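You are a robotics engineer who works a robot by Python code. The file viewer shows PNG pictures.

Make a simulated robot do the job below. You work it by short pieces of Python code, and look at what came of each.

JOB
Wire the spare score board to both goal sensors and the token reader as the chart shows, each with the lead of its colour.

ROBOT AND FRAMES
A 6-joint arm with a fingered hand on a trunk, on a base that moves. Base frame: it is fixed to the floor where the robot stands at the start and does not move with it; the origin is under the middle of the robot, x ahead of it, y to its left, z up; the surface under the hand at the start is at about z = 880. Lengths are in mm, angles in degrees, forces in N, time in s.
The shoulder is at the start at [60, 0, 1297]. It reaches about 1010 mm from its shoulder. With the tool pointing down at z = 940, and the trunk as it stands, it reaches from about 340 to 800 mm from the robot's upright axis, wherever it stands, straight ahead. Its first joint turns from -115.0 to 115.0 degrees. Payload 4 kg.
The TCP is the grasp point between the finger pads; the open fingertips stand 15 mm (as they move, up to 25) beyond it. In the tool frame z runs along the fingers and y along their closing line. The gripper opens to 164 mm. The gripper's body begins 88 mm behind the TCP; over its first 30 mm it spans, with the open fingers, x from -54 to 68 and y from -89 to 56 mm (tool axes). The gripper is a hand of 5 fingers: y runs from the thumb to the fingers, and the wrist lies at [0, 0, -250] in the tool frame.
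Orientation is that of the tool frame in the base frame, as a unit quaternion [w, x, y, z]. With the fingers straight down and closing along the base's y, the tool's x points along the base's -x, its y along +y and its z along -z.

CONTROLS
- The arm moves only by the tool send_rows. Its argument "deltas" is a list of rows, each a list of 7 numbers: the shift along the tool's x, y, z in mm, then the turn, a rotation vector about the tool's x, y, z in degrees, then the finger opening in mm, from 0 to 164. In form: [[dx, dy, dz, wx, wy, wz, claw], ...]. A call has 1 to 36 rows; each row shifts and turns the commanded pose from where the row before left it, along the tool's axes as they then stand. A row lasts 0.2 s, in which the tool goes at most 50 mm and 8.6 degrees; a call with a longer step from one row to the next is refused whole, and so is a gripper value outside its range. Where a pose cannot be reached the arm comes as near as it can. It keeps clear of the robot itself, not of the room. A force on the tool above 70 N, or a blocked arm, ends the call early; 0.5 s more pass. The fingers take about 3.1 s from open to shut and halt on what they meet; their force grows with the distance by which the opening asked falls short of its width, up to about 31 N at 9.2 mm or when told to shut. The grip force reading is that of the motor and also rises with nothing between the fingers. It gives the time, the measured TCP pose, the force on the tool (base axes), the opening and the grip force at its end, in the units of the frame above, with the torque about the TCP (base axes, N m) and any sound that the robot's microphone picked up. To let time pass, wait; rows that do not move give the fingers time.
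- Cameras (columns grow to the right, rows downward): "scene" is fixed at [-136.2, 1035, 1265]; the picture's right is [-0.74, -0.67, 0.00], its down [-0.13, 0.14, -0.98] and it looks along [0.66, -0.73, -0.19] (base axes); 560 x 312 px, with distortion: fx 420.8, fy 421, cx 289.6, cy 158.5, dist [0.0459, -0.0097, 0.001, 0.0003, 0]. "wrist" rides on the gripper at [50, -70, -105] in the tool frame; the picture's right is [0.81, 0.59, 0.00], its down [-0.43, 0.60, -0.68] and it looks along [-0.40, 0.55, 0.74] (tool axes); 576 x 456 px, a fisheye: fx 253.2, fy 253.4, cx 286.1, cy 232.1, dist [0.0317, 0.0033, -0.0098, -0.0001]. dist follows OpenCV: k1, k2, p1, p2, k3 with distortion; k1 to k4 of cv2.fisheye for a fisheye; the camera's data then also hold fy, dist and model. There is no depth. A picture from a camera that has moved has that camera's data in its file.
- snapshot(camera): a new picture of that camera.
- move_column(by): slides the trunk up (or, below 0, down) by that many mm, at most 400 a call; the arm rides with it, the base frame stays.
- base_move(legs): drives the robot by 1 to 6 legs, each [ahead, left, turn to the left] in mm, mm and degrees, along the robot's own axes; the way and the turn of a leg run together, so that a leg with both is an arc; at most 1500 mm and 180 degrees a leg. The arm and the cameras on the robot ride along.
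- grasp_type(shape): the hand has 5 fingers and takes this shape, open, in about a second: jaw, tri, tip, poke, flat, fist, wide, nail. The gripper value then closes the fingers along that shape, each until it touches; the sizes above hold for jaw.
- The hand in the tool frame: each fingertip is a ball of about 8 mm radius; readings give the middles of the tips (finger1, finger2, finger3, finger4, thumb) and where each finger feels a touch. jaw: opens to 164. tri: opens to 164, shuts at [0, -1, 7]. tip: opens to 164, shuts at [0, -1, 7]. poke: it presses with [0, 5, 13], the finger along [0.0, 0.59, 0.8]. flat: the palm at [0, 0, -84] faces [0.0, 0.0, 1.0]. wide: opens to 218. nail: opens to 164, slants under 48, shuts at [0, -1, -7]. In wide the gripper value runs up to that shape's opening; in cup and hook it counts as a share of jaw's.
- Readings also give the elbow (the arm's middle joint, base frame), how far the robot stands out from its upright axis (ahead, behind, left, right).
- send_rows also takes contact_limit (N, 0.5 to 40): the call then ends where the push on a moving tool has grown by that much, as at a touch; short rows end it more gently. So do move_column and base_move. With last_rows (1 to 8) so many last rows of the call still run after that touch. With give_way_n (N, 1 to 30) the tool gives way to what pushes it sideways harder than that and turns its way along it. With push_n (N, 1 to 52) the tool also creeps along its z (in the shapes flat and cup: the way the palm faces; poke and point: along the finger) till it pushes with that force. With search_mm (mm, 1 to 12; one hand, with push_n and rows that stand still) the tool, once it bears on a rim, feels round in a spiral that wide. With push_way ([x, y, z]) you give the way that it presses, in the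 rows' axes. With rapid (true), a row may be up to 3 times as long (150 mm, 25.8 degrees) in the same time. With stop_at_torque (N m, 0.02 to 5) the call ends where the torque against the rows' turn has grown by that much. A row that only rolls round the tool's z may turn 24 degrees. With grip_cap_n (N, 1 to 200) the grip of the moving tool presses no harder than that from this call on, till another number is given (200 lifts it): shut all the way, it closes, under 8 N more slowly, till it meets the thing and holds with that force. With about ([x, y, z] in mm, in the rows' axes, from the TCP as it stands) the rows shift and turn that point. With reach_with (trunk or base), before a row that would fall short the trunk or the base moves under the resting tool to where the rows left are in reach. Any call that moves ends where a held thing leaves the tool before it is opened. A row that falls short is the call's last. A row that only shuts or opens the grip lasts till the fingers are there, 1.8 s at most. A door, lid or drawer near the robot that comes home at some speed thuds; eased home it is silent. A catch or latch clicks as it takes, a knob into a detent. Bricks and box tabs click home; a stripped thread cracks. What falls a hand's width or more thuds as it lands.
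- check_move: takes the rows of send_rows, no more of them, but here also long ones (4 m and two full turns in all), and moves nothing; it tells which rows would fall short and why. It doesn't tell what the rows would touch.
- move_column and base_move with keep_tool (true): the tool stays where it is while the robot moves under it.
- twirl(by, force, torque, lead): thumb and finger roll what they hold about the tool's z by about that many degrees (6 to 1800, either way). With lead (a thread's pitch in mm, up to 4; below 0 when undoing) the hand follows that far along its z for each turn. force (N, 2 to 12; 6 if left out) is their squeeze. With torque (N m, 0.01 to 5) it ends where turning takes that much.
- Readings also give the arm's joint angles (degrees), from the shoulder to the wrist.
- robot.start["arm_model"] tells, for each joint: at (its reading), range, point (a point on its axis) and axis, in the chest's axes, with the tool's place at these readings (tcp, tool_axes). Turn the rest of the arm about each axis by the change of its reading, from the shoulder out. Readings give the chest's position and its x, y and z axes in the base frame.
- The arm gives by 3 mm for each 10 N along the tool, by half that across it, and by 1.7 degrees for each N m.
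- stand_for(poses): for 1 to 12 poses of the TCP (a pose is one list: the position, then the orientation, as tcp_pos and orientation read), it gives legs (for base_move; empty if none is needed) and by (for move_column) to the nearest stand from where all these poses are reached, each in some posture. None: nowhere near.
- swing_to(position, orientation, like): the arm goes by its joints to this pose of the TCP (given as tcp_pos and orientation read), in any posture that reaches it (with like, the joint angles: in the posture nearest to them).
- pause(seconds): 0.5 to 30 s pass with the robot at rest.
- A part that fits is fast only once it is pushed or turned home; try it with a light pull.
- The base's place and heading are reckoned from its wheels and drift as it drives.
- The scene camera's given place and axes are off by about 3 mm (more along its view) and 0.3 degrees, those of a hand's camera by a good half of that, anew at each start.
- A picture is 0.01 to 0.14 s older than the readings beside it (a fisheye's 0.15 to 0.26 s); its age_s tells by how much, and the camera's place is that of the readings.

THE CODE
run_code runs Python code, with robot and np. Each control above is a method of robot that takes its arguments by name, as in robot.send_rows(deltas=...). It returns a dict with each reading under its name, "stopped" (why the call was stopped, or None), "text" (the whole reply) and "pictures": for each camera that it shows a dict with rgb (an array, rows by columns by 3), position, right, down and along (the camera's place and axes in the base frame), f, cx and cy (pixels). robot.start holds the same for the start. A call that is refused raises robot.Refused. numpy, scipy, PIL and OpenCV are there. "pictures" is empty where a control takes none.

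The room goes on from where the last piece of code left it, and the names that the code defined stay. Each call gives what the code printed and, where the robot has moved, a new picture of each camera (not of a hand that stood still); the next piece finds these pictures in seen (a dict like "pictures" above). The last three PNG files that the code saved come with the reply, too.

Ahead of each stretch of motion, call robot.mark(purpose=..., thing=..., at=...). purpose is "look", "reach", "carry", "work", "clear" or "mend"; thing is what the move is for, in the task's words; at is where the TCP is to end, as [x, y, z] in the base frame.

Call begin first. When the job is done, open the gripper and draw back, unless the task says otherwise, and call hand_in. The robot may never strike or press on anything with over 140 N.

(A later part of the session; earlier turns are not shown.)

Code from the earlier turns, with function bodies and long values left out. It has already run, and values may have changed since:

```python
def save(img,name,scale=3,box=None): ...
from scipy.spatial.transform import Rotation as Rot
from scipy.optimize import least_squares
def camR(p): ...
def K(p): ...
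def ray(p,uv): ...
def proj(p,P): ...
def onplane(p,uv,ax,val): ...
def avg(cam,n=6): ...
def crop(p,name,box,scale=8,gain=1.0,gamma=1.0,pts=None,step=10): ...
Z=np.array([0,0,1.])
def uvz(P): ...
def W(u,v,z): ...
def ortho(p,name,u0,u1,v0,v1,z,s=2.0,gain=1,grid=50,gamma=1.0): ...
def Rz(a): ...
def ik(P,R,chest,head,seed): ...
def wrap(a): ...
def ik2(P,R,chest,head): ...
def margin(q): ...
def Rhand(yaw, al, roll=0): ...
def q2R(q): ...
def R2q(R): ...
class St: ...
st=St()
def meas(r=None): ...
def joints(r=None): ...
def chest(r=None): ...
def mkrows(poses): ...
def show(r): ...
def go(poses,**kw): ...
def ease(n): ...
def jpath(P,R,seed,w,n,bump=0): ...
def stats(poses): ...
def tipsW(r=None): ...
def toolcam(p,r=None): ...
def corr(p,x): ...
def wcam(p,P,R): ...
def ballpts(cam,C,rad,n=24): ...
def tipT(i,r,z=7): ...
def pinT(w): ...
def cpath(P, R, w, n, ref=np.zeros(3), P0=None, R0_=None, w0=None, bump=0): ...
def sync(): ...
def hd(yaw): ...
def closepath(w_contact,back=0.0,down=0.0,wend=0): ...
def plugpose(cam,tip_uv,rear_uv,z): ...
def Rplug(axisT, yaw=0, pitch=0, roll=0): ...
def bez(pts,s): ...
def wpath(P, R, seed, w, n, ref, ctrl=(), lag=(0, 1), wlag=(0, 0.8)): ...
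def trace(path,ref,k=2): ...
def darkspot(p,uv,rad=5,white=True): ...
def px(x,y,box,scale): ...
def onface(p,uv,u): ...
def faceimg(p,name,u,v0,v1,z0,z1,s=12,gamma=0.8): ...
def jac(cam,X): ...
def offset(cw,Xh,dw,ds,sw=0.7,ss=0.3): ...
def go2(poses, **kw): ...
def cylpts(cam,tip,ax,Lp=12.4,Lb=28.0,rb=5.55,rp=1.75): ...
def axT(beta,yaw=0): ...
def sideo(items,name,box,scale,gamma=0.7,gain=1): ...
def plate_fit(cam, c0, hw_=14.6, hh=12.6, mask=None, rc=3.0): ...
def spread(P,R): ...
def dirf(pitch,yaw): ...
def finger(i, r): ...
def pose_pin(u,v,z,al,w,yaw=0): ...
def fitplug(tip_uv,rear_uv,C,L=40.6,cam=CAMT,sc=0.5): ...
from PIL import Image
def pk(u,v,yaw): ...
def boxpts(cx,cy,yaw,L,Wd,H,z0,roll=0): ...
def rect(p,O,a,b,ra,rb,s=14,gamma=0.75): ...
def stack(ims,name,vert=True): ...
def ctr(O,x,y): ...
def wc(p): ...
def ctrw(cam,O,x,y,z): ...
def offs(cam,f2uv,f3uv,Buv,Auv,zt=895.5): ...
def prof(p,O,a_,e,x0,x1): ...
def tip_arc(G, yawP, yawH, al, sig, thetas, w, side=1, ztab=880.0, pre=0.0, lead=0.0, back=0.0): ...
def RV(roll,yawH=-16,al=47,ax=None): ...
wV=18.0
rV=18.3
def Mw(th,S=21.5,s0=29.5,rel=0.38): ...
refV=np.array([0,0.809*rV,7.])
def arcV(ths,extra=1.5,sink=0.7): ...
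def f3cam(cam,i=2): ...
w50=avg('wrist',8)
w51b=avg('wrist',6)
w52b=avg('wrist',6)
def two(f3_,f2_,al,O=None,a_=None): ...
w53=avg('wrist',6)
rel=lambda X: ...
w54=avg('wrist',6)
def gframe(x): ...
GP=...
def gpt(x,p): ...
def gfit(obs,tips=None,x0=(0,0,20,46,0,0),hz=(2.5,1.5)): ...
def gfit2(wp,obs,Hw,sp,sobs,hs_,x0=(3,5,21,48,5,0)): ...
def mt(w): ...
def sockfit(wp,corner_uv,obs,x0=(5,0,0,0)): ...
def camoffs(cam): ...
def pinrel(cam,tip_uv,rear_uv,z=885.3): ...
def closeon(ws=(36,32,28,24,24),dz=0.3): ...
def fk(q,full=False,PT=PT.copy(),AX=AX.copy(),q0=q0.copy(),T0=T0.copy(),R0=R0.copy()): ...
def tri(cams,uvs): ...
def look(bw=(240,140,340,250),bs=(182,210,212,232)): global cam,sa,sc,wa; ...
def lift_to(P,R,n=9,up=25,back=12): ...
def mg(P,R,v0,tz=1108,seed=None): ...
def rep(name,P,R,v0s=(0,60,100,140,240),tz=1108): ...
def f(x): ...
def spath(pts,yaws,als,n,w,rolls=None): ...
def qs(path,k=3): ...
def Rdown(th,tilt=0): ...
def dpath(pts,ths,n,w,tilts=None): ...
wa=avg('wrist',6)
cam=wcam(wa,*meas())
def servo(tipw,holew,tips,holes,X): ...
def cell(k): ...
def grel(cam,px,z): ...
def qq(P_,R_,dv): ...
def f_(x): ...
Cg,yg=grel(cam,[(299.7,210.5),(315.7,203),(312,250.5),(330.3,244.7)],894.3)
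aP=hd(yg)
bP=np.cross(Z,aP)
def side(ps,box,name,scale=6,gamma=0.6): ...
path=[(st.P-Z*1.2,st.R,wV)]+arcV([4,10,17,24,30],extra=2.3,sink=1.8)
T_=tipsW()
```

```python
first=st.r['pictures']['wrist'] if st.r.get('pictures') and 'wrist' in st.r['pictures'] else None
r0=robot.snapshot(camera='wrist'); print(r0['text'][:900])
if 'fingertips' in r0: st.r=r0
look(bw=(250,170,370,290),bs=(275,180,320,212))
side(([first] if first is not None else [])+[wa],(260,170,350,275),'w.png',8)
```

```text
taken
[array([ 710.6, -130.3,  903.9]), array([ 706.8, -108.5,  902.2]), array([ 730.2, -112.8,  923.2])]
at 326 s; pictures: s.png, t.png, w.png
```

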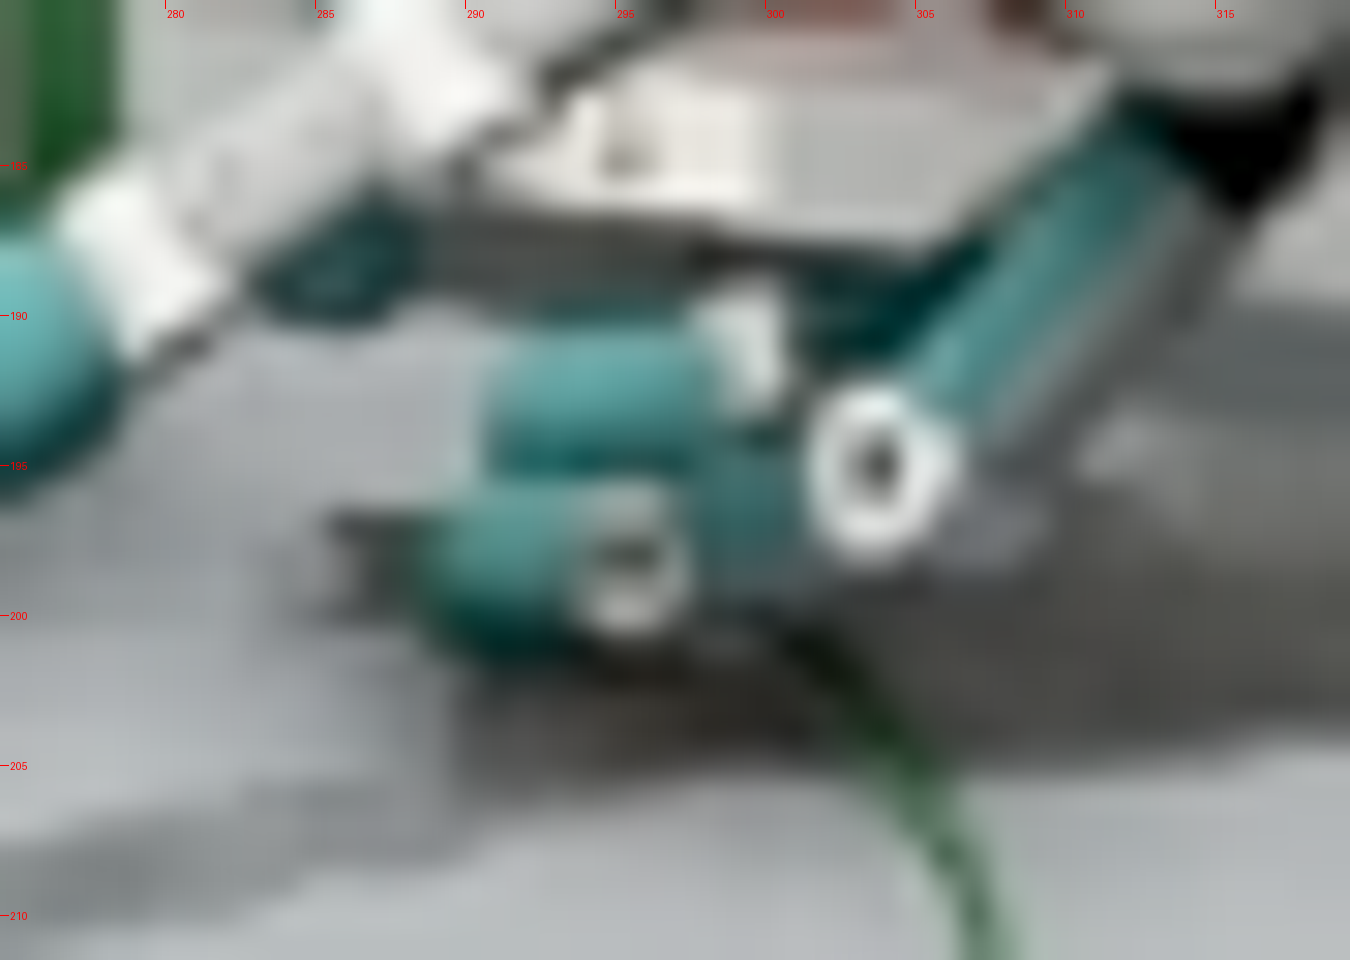

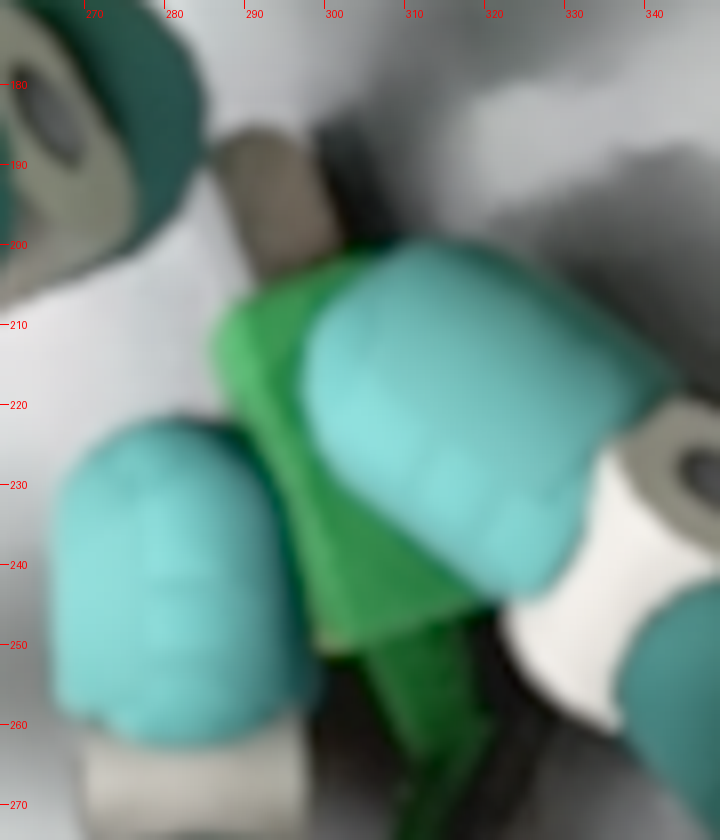

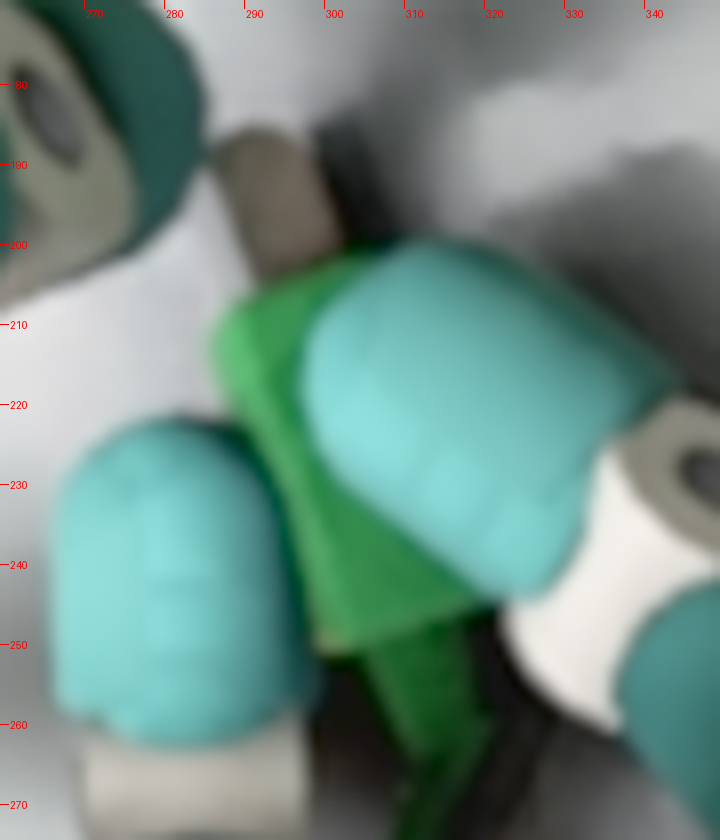

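```python
r=robot.pause(seconds=0.5); st.r=r; show(r)
look(bw=(250,170,370,290),bs=(275,180,320,212))
T_=tipsW(); print([[round(float((t-Cg)@e),1) for e in (aP,bP)]+[round(float(t[2]),1)] for t in T_[[1,2,3]]])
crop(wa,'w.png',(260,170,350,290),scale=10,gamma=0.6,step=5)
print(uvz(cam['position']).round(1))
```

```text
t 326.3 stopped None | tcp uvz [ 713.4 -112.7  915.1] err [0.2 1.4 0.5] [ 0.4 -0.1 -0.2]
  F uvz [-1.1  2.3  4.9] T [0.06, 0.02, 0.01] w 18.4 ff 0.1 q [19.6 43.1 88.6 64.9 28.  79.3] chest z 1108.0
  tips [[107.9, -35.2, -7.2], [6.9, 10.8, 3.7], [-11.6, 16.2, 7.5], [-112.8, -36.4, -10.8], [0.4, -17.0, 6.2]]
   mean force : [-0.33, 2.34, 4.63]
   touch : [None, [1.9, 11.7, 13.0], [-7.3, 18.0, 14.8], None, None]
[array([ 709.2, -121.3,  905.8]), array([ 705. , -104. ,  897.6]), array([ 729.9, -109.8,  922. ])]
[[1.3, -10.2, 905.8], [-2.7, 7.2, 897.6], [8.8, 115.3, 936.8]]
[ 700.8 -153.3 1044. ]
at 328 s; pictures: scene, wrist, s.png, w.png
```

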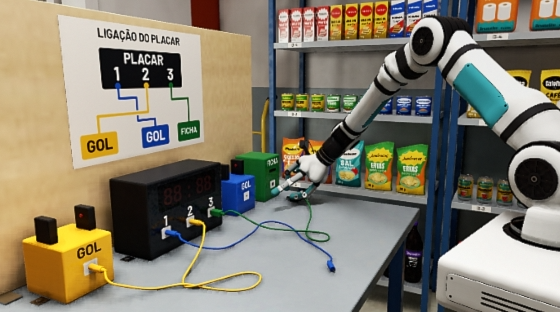

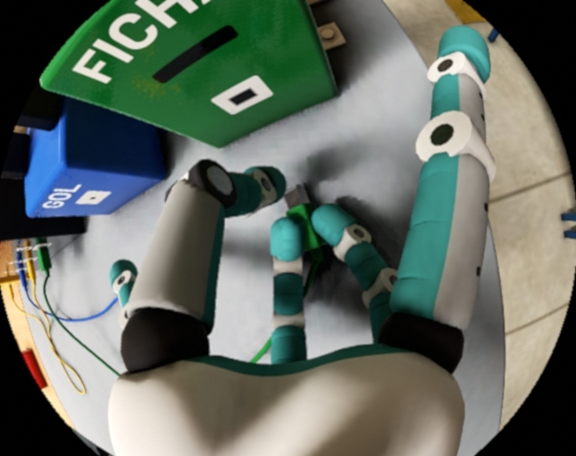

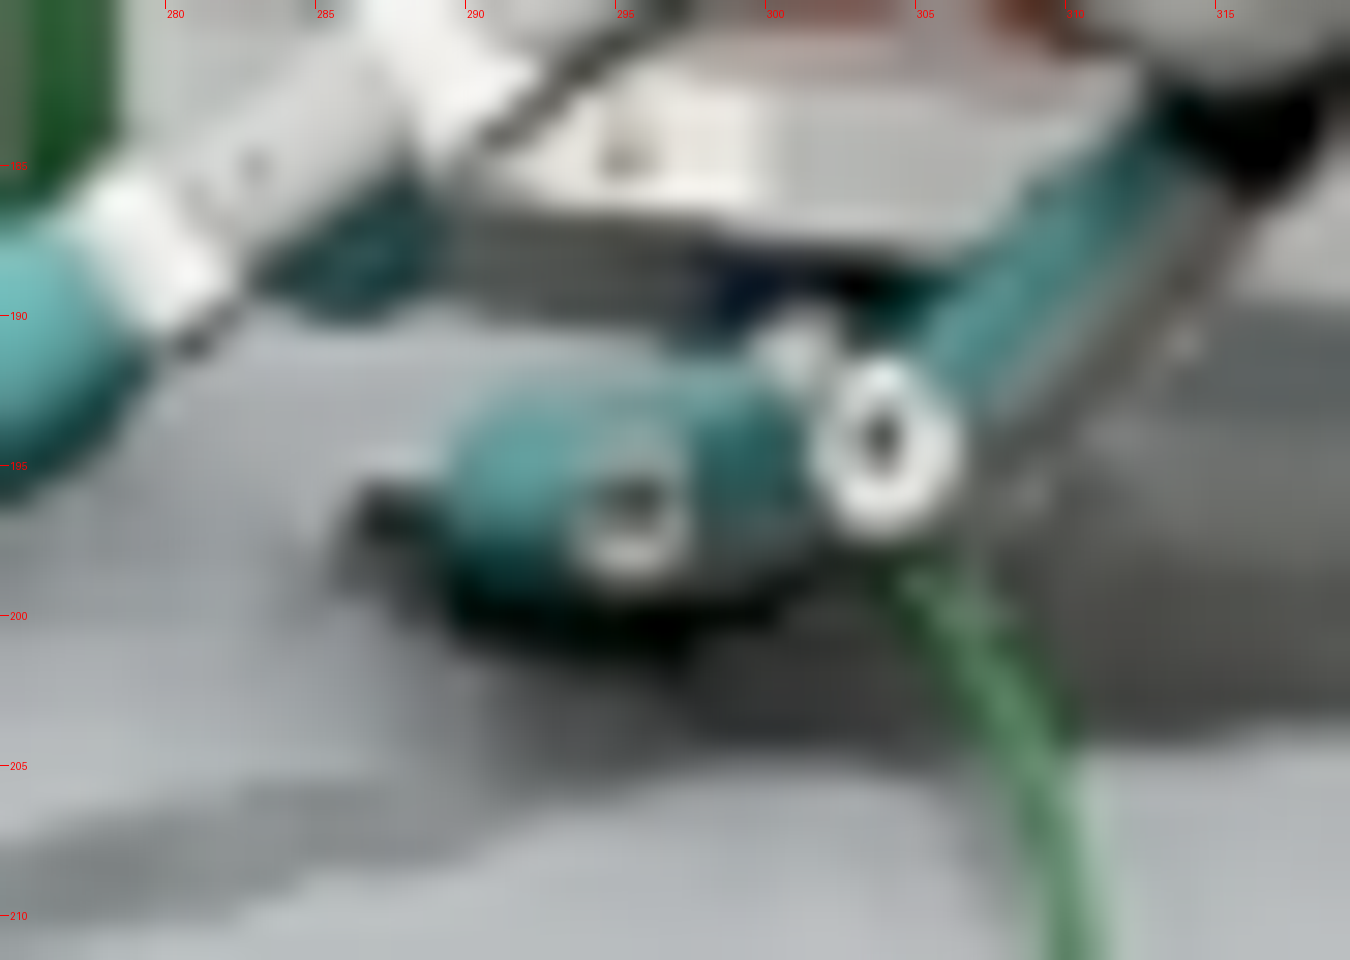

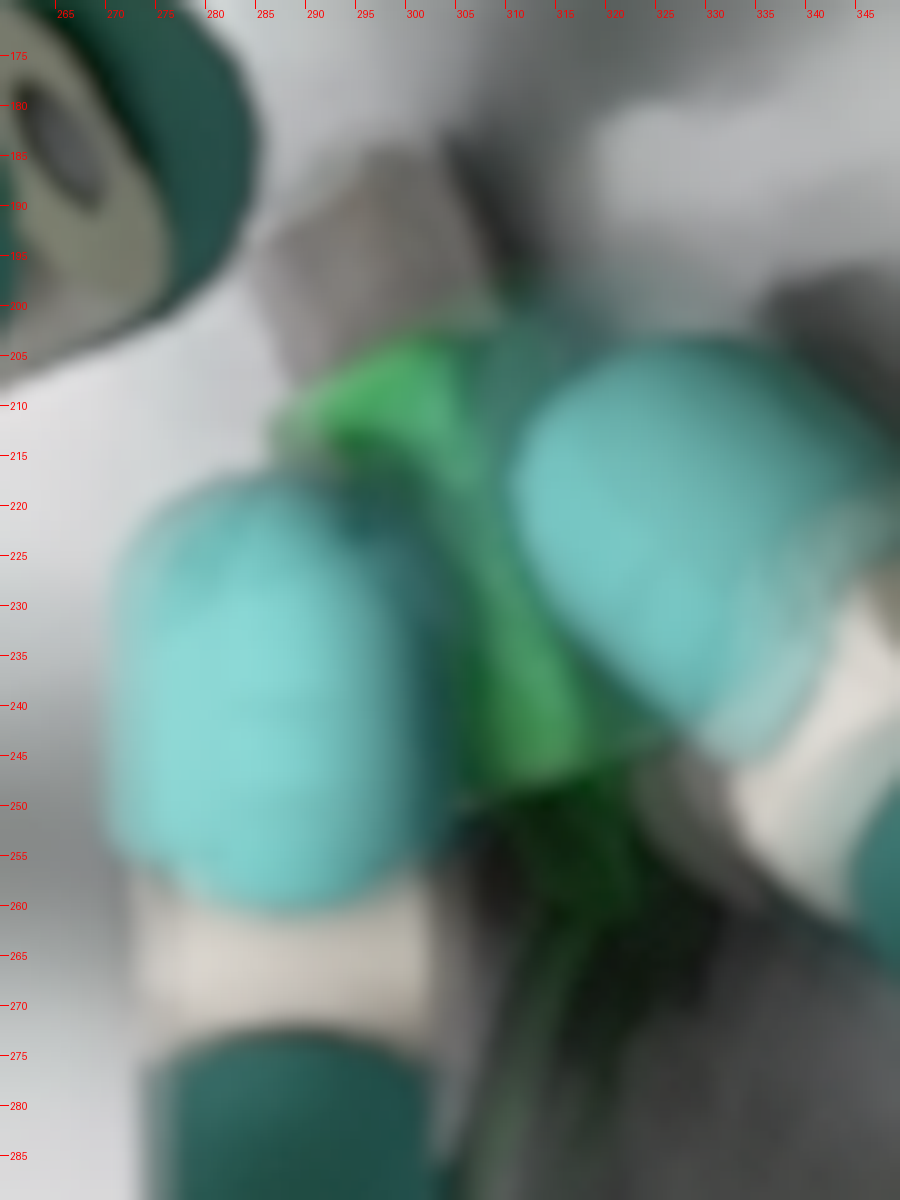

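```python
p1=robot.snapshot(camera='wrist')['pictures']['wrist']; p2=avg('wrist',6)
side([p1,p2],(260,170,350,290),'w.png',8)
```

```text
at 328 s; pictures: t.png, w.png
```

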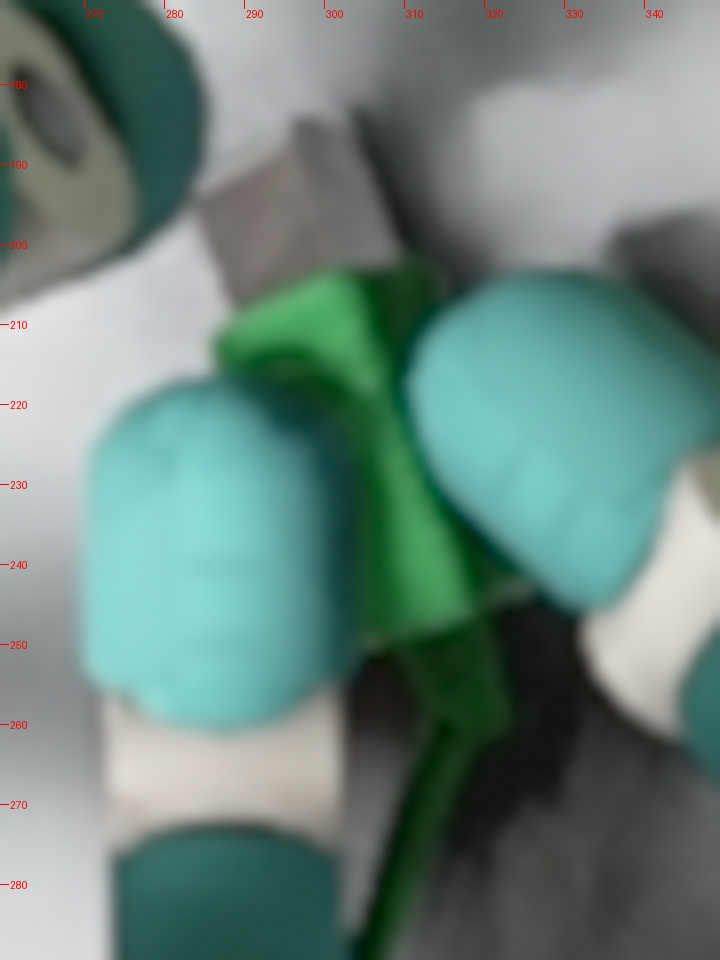

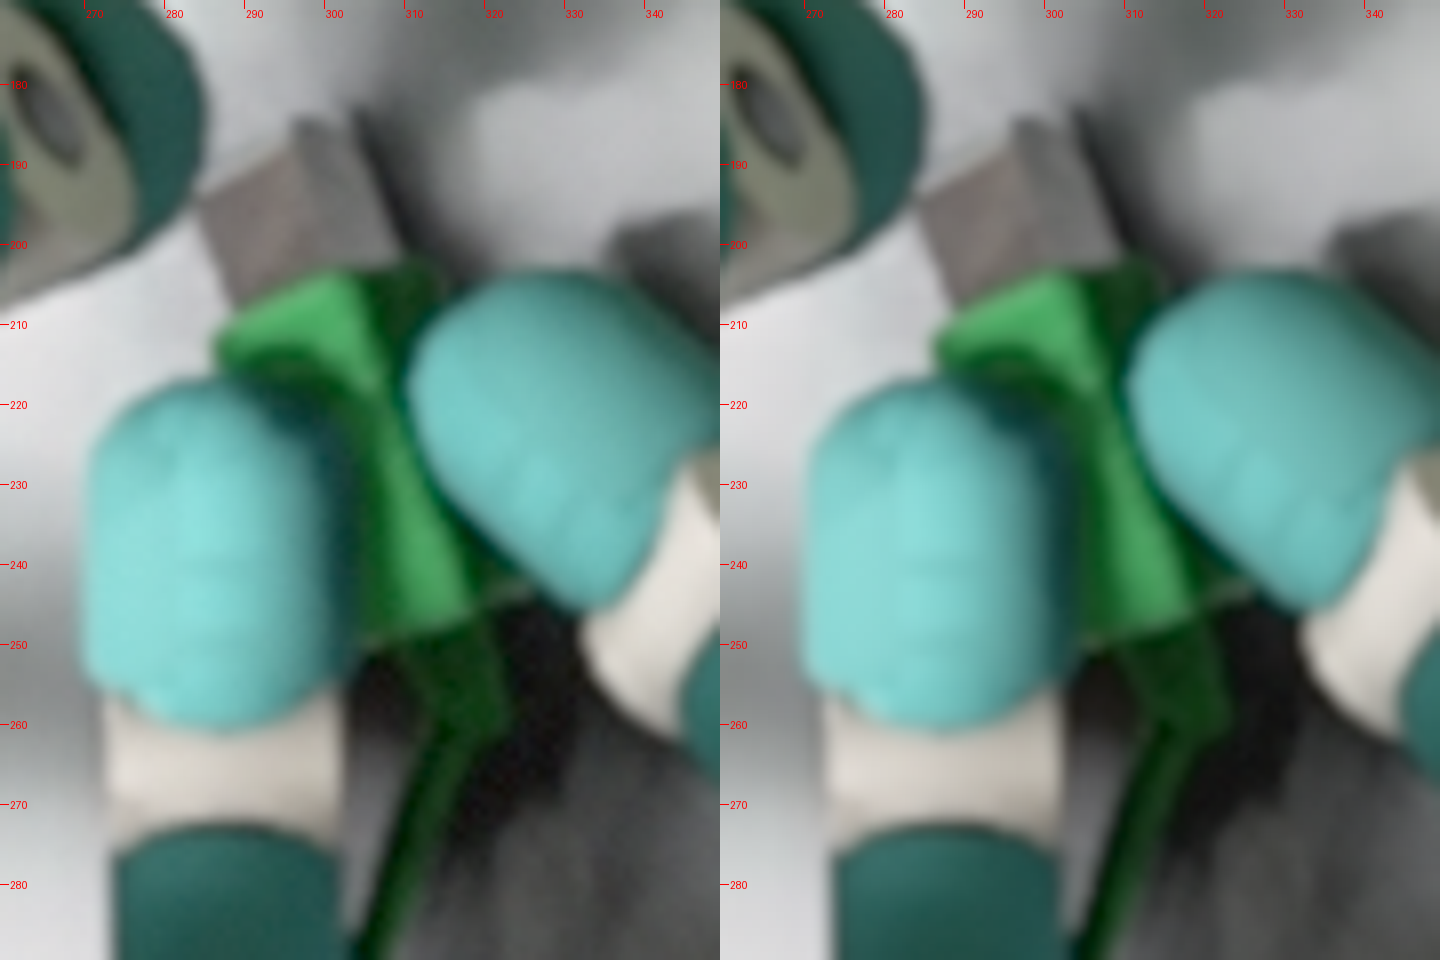

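```python
F3=st.P+st.R@tipT(2,rV); R0_=st.R.copy(); path=[]
print('cmd f3',[round(float((F3-Cg)@e),1) for e in (aP,bP)],F3[2].round(1))
for s_,d,w_,ro in [(2.5,0.1,18,0.3),(4.3,0.3,22,0.6),(6.2,0.6,27,1),(8.2,1.0,31,1.5),(10,1.5,34,2)]:
    R_=Rot.from_rotvec(aP*np.radians(ro)).as_matrix()@R0_; path.append((F3-bP*s_-Z*d-R_@tipT(2,max(rV,w_/2+8)),R_,w_))
robot.mark(purpose='work',thing='green lead, free plug, roll it onto its broad side',at=[float(x) for x in path[-1][0]])
r=go(path+[path[-1]])
T_=tipsW(); print([[round(float((t-Cg)@e),1) for e in (aP,bP)]+[round(float(t[2]),1)] for t in T_[[1,2,3]]])
p1=avg('wrist',4); look(bw=(250,170,370,290),bs=(275,180,320,212))
side([p1,wa],(260,170,350,290),'w.png',8)
```

```text
cmd f3 [-2.2, 5.0] 898.5
t 330.0 stopped None | tcp uvz [ 719.  -126.1  921.1] err [1.  1.6 4.4] [ 0.6 -0.1 -0.1]
  F uvz [-0.2  1.2  9.2] T [0.1, 0.13, -0.05] w 35.5 ff 0.0 q [20.8 44.9 84.4 61.3 31.3 84.1] chest z 1108.0
  tips [[107.9, -35.2, -7.2], [14.1, 20.1, 6.1], [-15.5, 19.3, 4.3], [-112.8, -36.4, -10.8], [-0.4, -25.2, 6.0]]
   touch : [None, None, [-14.7, 25.9, 9.9], None, None]
   joints allow a turn about the tool's z of : [90.0, -250.0]
[[2.5, -31.7, 903.8], [-2.3, -2.4, 904.0], [13.9, 100.9, 947.2]]
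[array([ 710.9, -142.8,  903.8]), array([ 705.5, -113.6,  904. ]), array([ 741.1, -121.4,  933.7])]
at 330 s; pictures: scene, wrist, s.png, t.png, w.png
```

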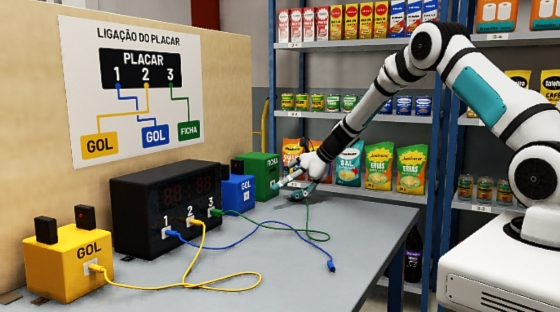

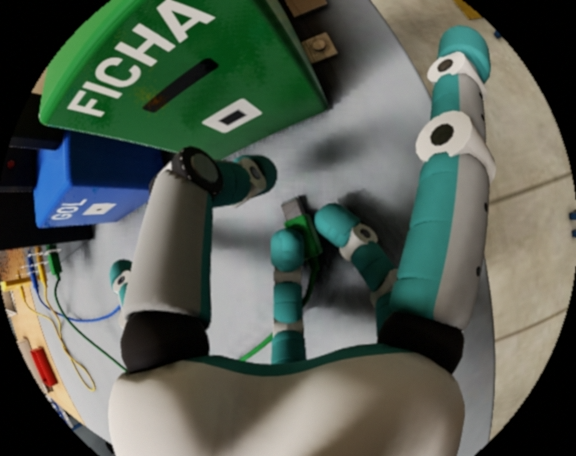

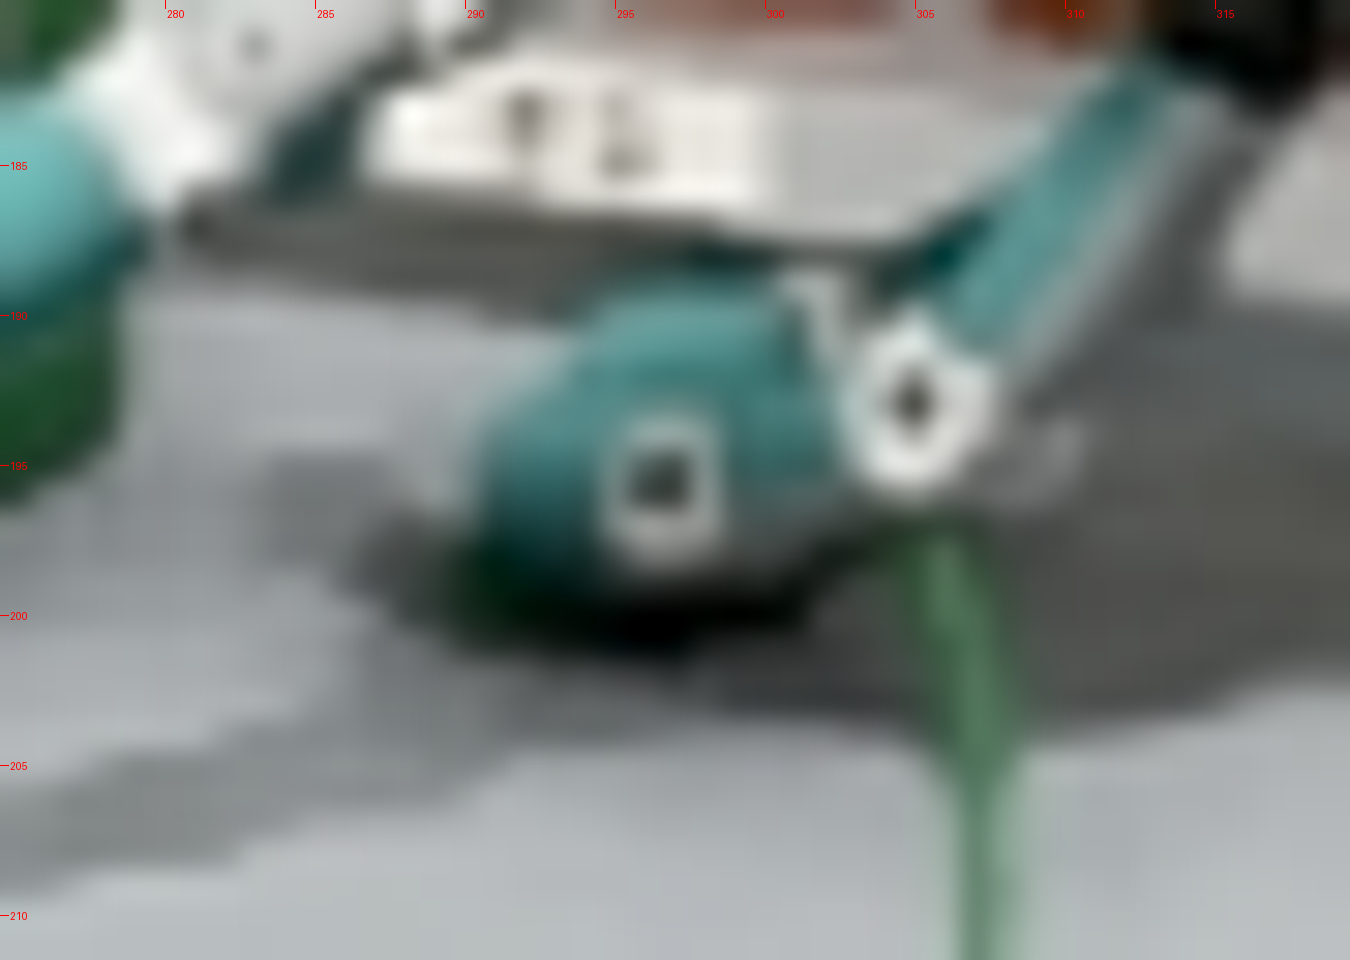

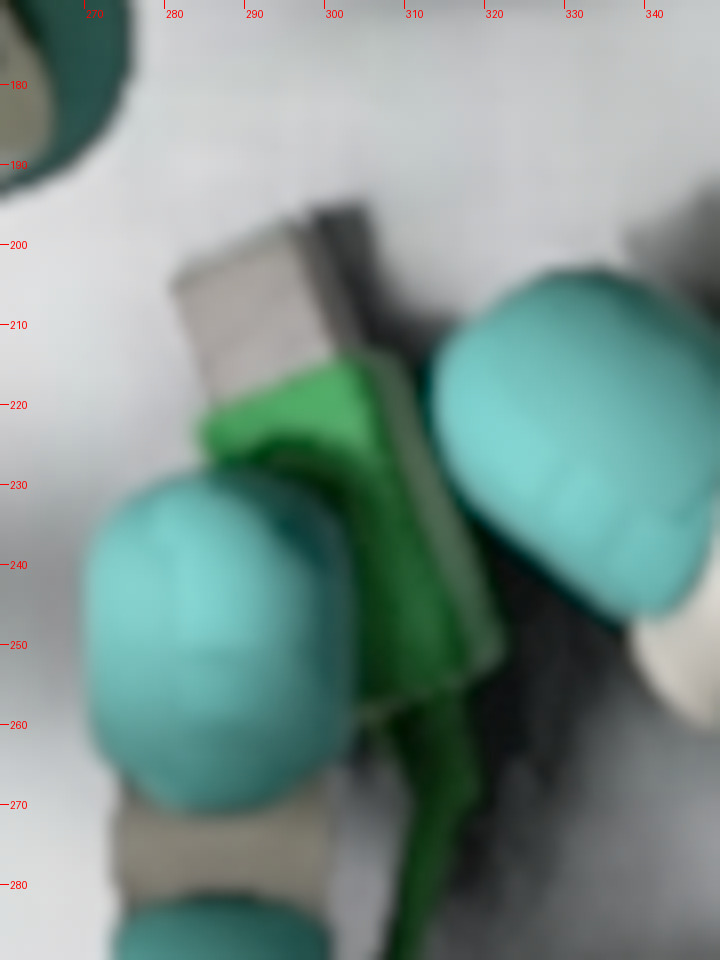

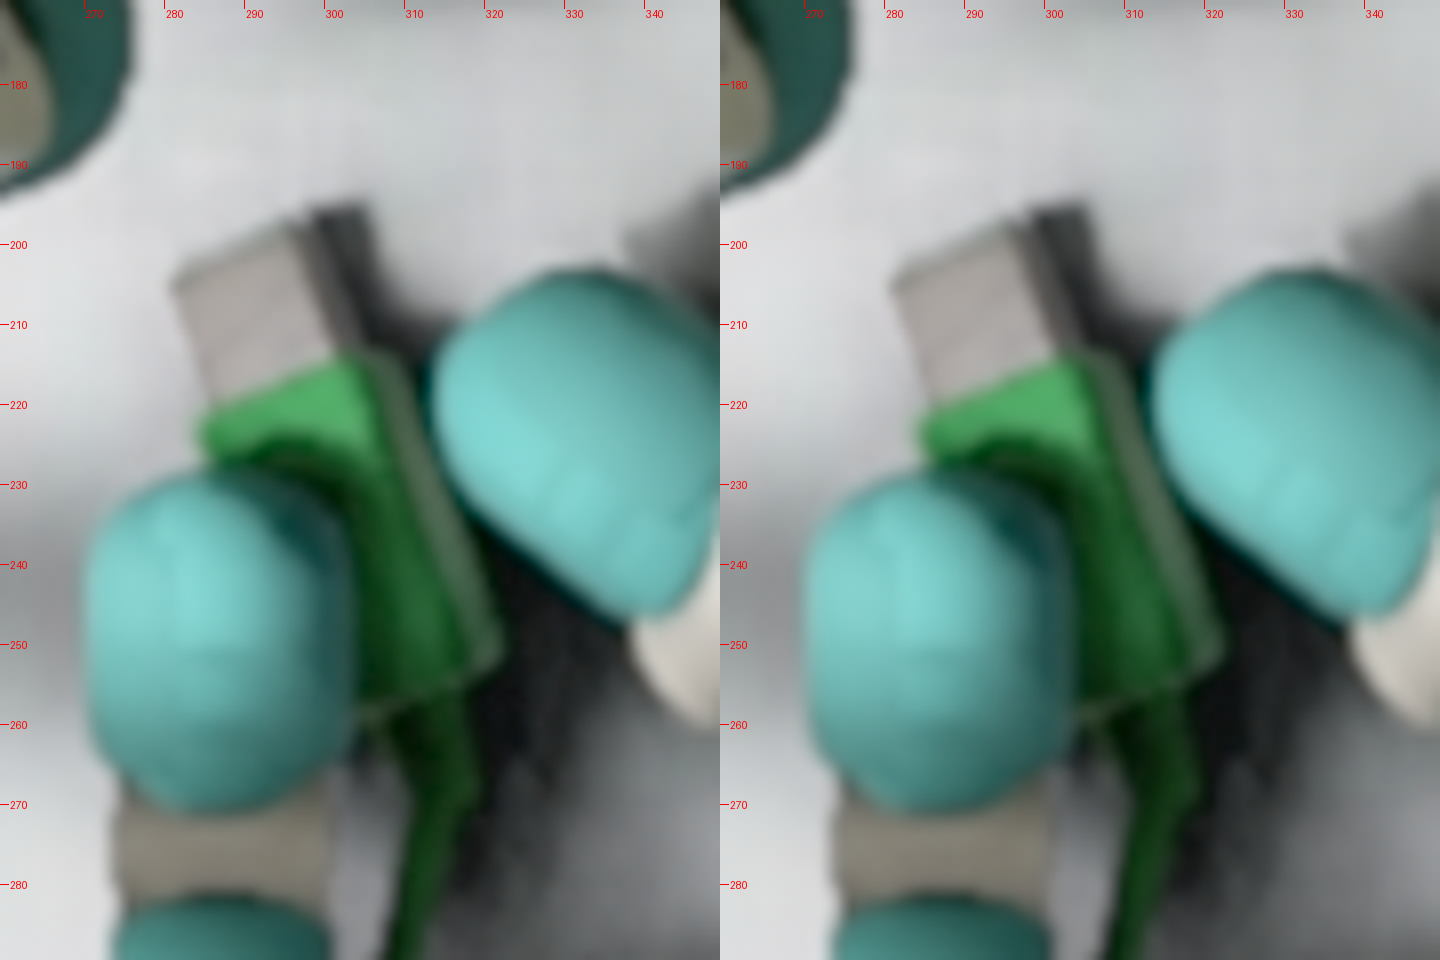

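```python
for zz in (892.8,894.3):
    Aq=onplane(cam,[(283.7,222),(305,213.7),(317,255)],2,zz); d=uvz(Aq[1]-Aq[2]); yA_=np.degrees(np.arctan2(d[1],d[0]))
    aP=hd(yA_); bP=np.cross(Z,aP); Cb=(Aq[0]+Aq[2])/2-camoffs(cam); T_=tipsW()
    print(zz,'yaw',round(yA_,1),uvz(Cb).round(1),'width',((Aq[0]-Aq[1])@bP).round(1),'len',np.linalg.norm(d).round(1),[[round(float((t-Cb)@e),1) for e in (aP,bP)]+[round(float(t[2]),1)] for t in T_[[2,1]]])
F3c=st.P+st.R@tipT(2,25); F2c=st.P+st.R@tipT(1,25)
print('cmd',[[round(float((t-Cb)@e),1) for e in (aP,bP)]+[round(float(t[2]),1)] for t in (F3c,F2c)])
Pm,Rm=meas(); tc=Pm+Rm@np.array(st.r['touch'][2]); print('touch',[round(float((tc-Cb)@e),1) for e in (aP,bP)],tc[2].round(1),'dip',np.degrees(np.arcsin(-st.R[2,2])).round(1))
print(uvz(onplane(cam,[(488,290),(470,140)],2,880)).round(0))
```

```text
892.8 yaw -1.0 [ 707.1 -119.1  892.8] width 15.6 len 27.4 [[-1.7, 5.5, 904.0], [4.2, -23.6, 903.8]]
894.3 yaw -1.0 [ 707.1 -119.6  894.3] width 15.4 len 27.2 [[-1.7, 6.0, 904.0], [4.2, -23.1, 903.8]]
cmd [[-1.5, 3.5, 897.0], [3.8, -25.4, 899.0]]
touch [-2.5, 4.6] 895.5 dip 47.5
[[ 635. -233.  880.]
 [ 734. -249.  880.]]
at 330 s; pictures: none, as the robot has not moved
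```

```python
aP=hd(-1.0); bP=np.cross(Z,aP); O_=W(707.1,-119.7,882.3); al=47.3
seq=[((-1.5,3.7,16.2),(1.5,-21.5,18.2)),((-1.7,4.0,17.6),(-2,-17,18.3)),((-1.8,4.4,18.8),(-4.5,-14,17.2)),((-1.8,4.6,19.8),(-5,-13.4,16.2)),((-2.3,6,20.9),(-5,-13.2,16.0)),
     ((-3.8,9.8,20.8),(-5.2,-13,16.0)),((-5,12.6,18.8),(-5.4,-13,16.0)),((-5.5,13.3,16.3),(-5.5,-13.2,16.2))]
path=[two(a3,a2,al) for a3,a2 in seq]
stats(path); q=joints()
for P_,R_,w_ in path:
    q=ik(P_,R_,*chest(),q)[0]; print(q.round(0),round(w_,1),'f1',uvz(P_+R_@tipT(0,119,-11)).round(0),'f4',uvz(P_+R_@tipT(3,119,-11)).round(0))
```

```text
n 8 max step 4.1 10.2
[20. 44. 87. 64. 27. 83.] 27.3 f1 [ 745. -234.  958.] f4 [723. -10. 940.]
[19. 42. 90. 67. 22. 88.] 19.7 f1 [ 727. -238.  952.] f4 [734. -12. 944.]
[19. 42. 91. 68. 22. 97.] 15.7 f1 [ 709. -244.  937.] f4 [745. -21. 957.]
[ 21.  43.  89.  69.  27. 100.] 15.7 f1 [ 704. -247.  924.] f4 [747. -29. 968.]
[ 22.  45.  87.  68.  31. 102.] 18.0 f1 [ 709. -247.  919.] f4 [743. -30. 975.]
[ 22.  45.  86.  65.  33. 100.] 23.7 f1 [ 720. -244.  925.] f4 [737. -23. 972.]
[21. 44. 87. 65. 30. 95.] 27.8 f1 [ 726. -239.  937.] f4 [733. -14. 962.]
[19. 42. 90. 66. 25. 89.] 29.1 f1 [ 728. -233.  949.] f4 [732.  -7. 950.]
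at 330 s; pictures: none, as the robot has not moved
```

```python
seq=[((-1.5,3.7,16.2),(2,-21.8,18.2)),((-1.7,4.0,17.6),(-0.3,-17.5,18.4)),((-1.8,4.4,18.8),(-1.8,-14.5,17.6)),((-1.8,4.6,19.8),(-2.5,-13.5,16.5)),((-2.2,6,20.9),(-2.8,-13.2,16.0)),
     ((-2.8,9.8,20.8),(-3,-13,16.0)),((-3.2,12.6,18.8),(-3.2,-13,16.0)),((-3.4,13.3,16.3),(-3.4,-13.2,16.2))]
path=[two(a3,a2,al) for a3,a2 in seq]
stats(path)
robot.mark(purpose='reach',thing='green lead, free plug: change from holding it down to a pinch',at=[float(x) for x in path[-1][0]])
r=go(path+[path[-1]])
T_=tipsW(); print([[round(float((t-O_)@e),1) for e in (aP,bP,Z)] for t in T_[[2,1]]])
p1=avg('wrist',4); look(bw=(250,170,370,290),bs=(275,180,320,212))
side([p1,wa],(260,170,350,290),'w.png',8)
```

```text
n 8 max step 3.5 7.0
t 332.3 stopped None | tcp uvz [ 712.9 -120.2  916.6] err [ 0.5 -0.4  0.5] [-0.   0.1  0.1]
  F uvz [-0.2  0.8  3.2] T [0.01, -0.02, 0.01] w 29.7 ff 0.1 q [19.2 42.4 89.4 65.2 25.  90.6] chest z 1108.0
  tips [[107.9, -35.2, -7.2], [12.8, 18.3, 6.4], [-13.7, 16.9, 4.1], [-112.8, -36.4, -10.8], [0.2, -21.3, 6.9]]
   touch : [None, None, [-9.2, 18.1, 13.5], None, None]
   joints allow a turn about the tool's z of : [80.0, -260.0]
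[[-3.9, 13.4, 19.9], [-3.3, -13.1, 17.2]]
[array([ 703.5, -132.7,  899.5]), array([ 703.4, -106.2,  902.2]), array([ 733.2, -120.7,  925.9])]
at 333 s; pictures: scene, wrist, s.png, t.png, w.png
```

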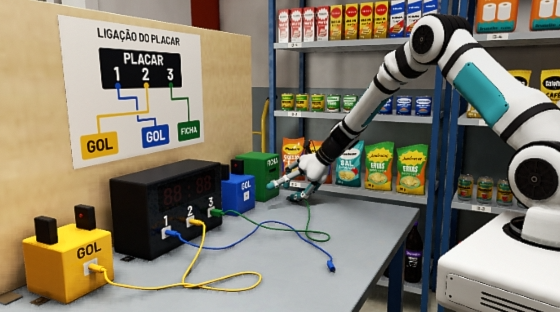

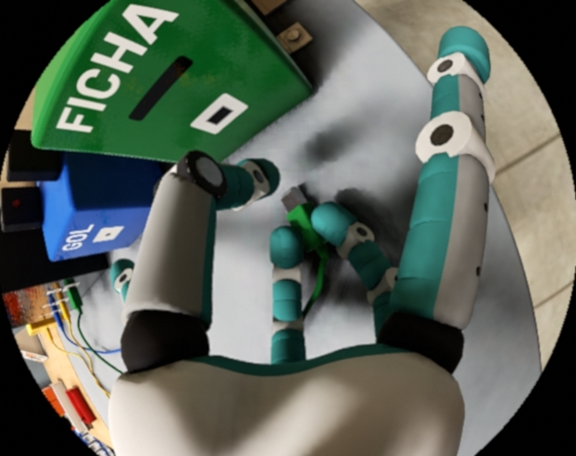

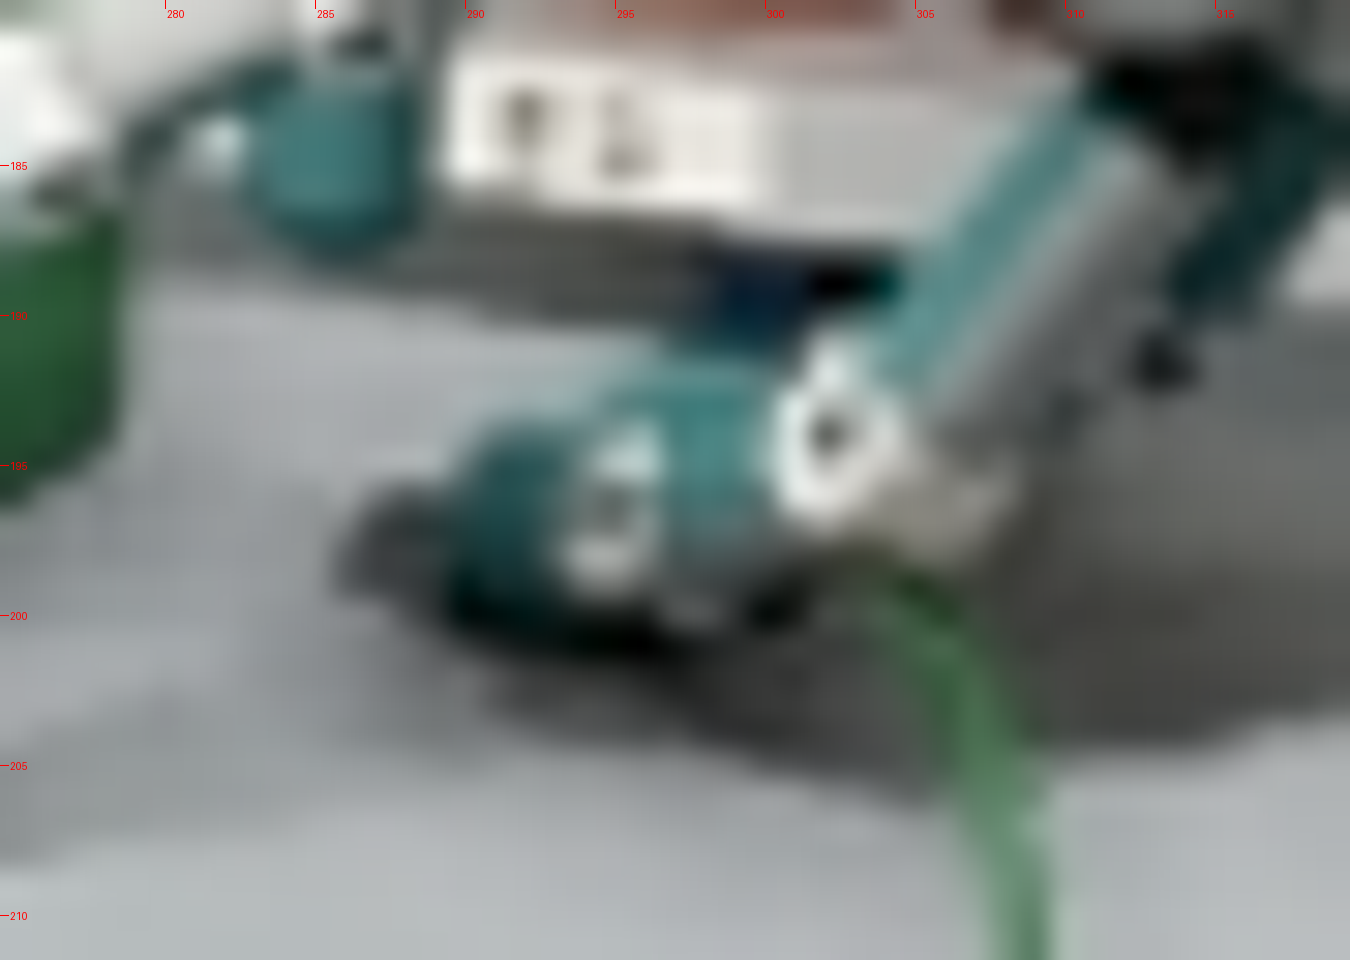

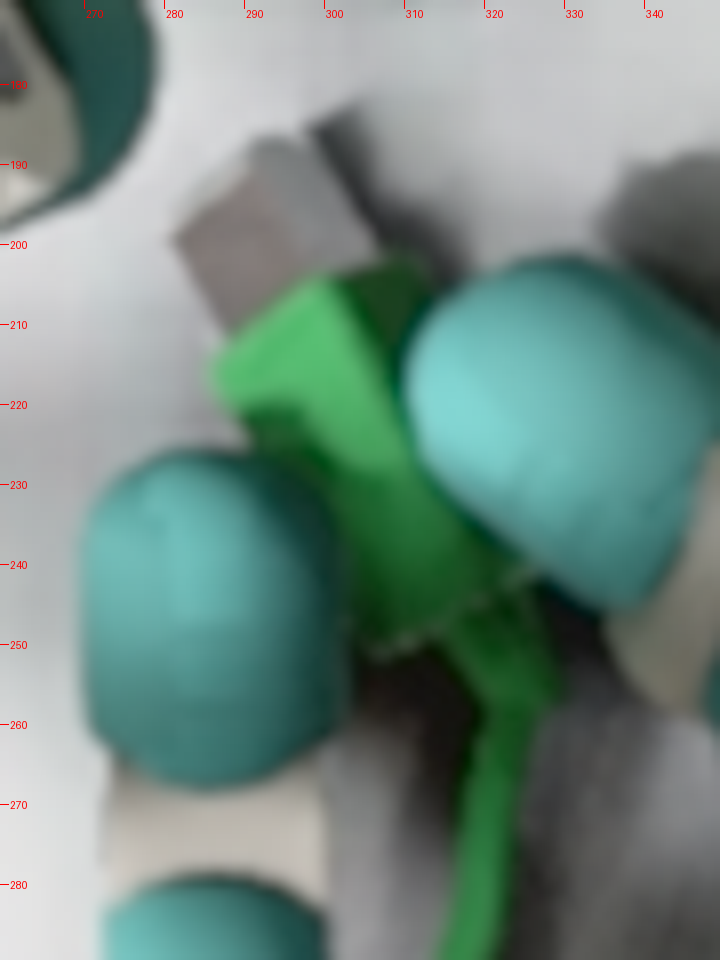

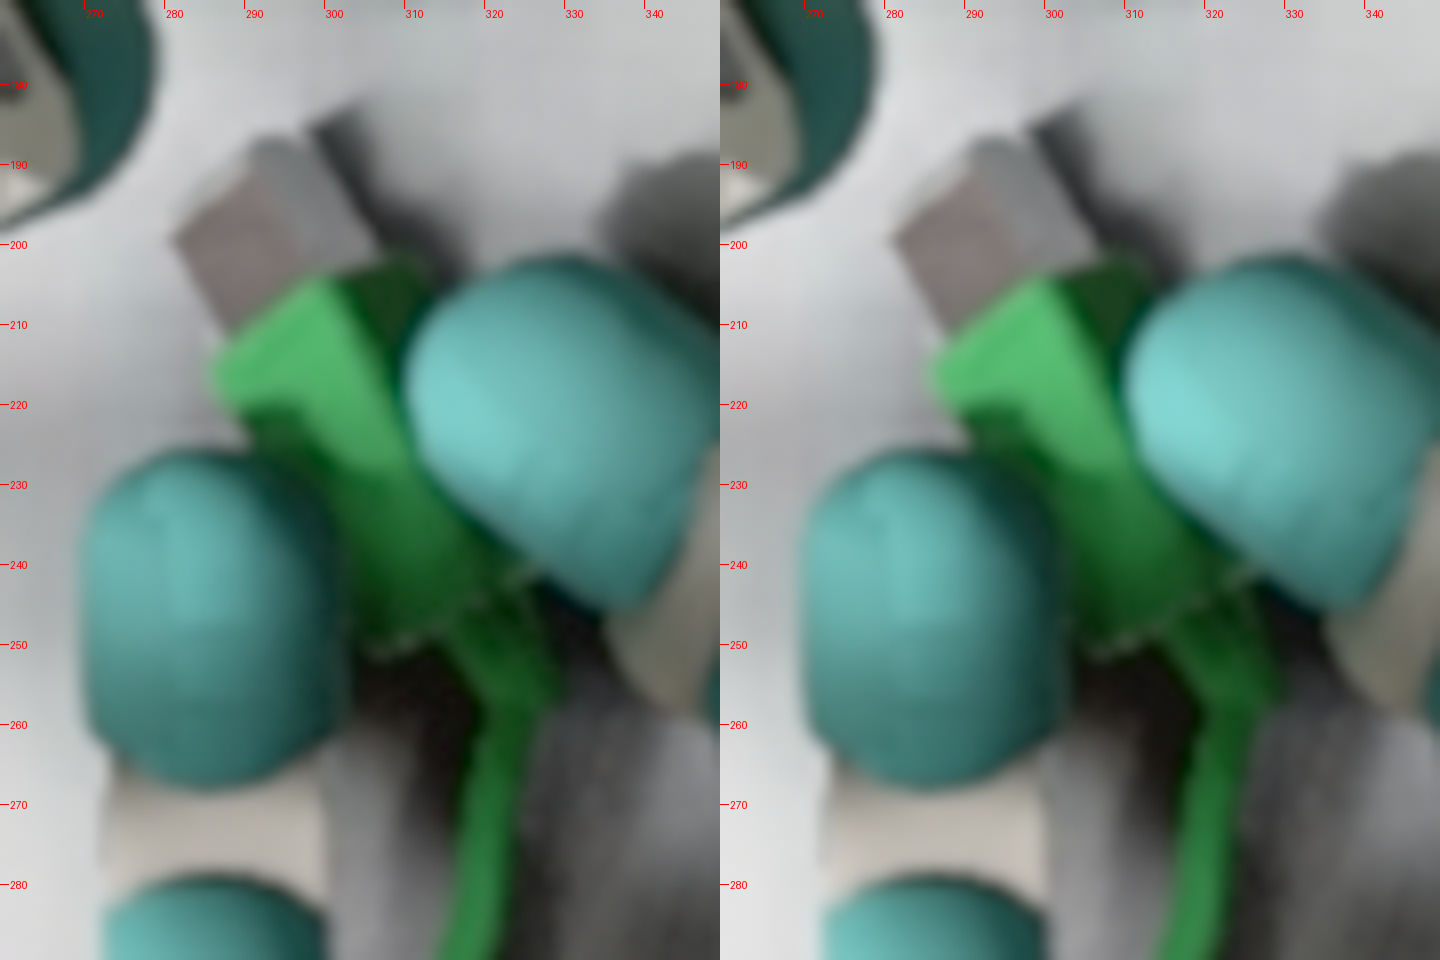

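```python
def wframe(x):
    ax=hd(x[3])*np.cos(np.radians(x[4]))+Z*np.sin(np.radians(x[4])); lf=np.cross(Z,ax); lf/=np.linalg.norm(lf); up=np.cross(ax,lf)
    Q=Rot.from_rotvec(ax*np.radians(x[5])).as_matrix(); return W(*x[:3]),ax,Q@lf,Q@up
def wpt(x,p):
    o,ax,lf,up=wframe(x); return o+ax*p[0]+lf*p[1]+up*p[2]
def wfit(cam,obs,x0,ztab=882.0,sz=1.0,show_=True):
    def f(x):
        e=[(proj(cam,wpt(x,GP[k]))[0]-uv)/0.8 for k,uv in obs.items()]
        ex=[]
        if ztab is not None:
            lo=min(wpt(x,(-13.5,l,u_))[2] for l in (-7.1,7.1) for u_ in (-6.3,6.3)); ex=[(lo-ztab)/sz,x[4]/3]
        return np.r_[np.concatenate(e),ex]
    s=least_squares(f,x0); print('shoulder',s.x[:3].round(1),'yaw,pitch,roll',s.x[3:].round(1),'cost',round(s.cost,1),'sd',np.sqrt(np.diag(np.linalg.inv(s.jac.T@s.jac))).round(1))
    o,ax,lf,up=wframe(s.x); C=o-13.5*ax; off=camoffs(cam)
    print('centre',uvz(C-off).round(1),'tips in plug axes',[[round(float((t+off-C)@e),1) for e in (ax,lf,up)] for t in tipsW()[[2,1]]])
    if show_: crop(cam,'w.png',(260,170,350,280),scale=10,gamma=0.55,step=5,pts=np.vstack([proj(cam,wpt(s.x,GP[k])) for k in ('FL','FR','FRb','RL','RR','RRb','NL','NR','NRb','REL')]))
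    return s.x
xw=wfit(cam,{'FL':(285.3,215.5),'FR':(300,204),'FRb':(310.5,201),'RL':(306.5,252),'NR':(292.5,191.5),'NL':(280.7,199.5),'N0Rb':(306.5,201),'REL':(325,257)},[720,-117,891,0,0,-25])
```

```text
shoulder [ 719.8 -119.   890.6] yaw,pitch,roll [  1.7   3.1 -16.2] cost 5.8 sd [0.2 0.4 1.  1.  2.1 2.9]
centre [ 706.9 -118.5  889.9] tips in plug axes [[-2.4, 8.4, 15.4], [-3.3, -16.3, 5.4]]
at 333 s; pictures: w.png
```

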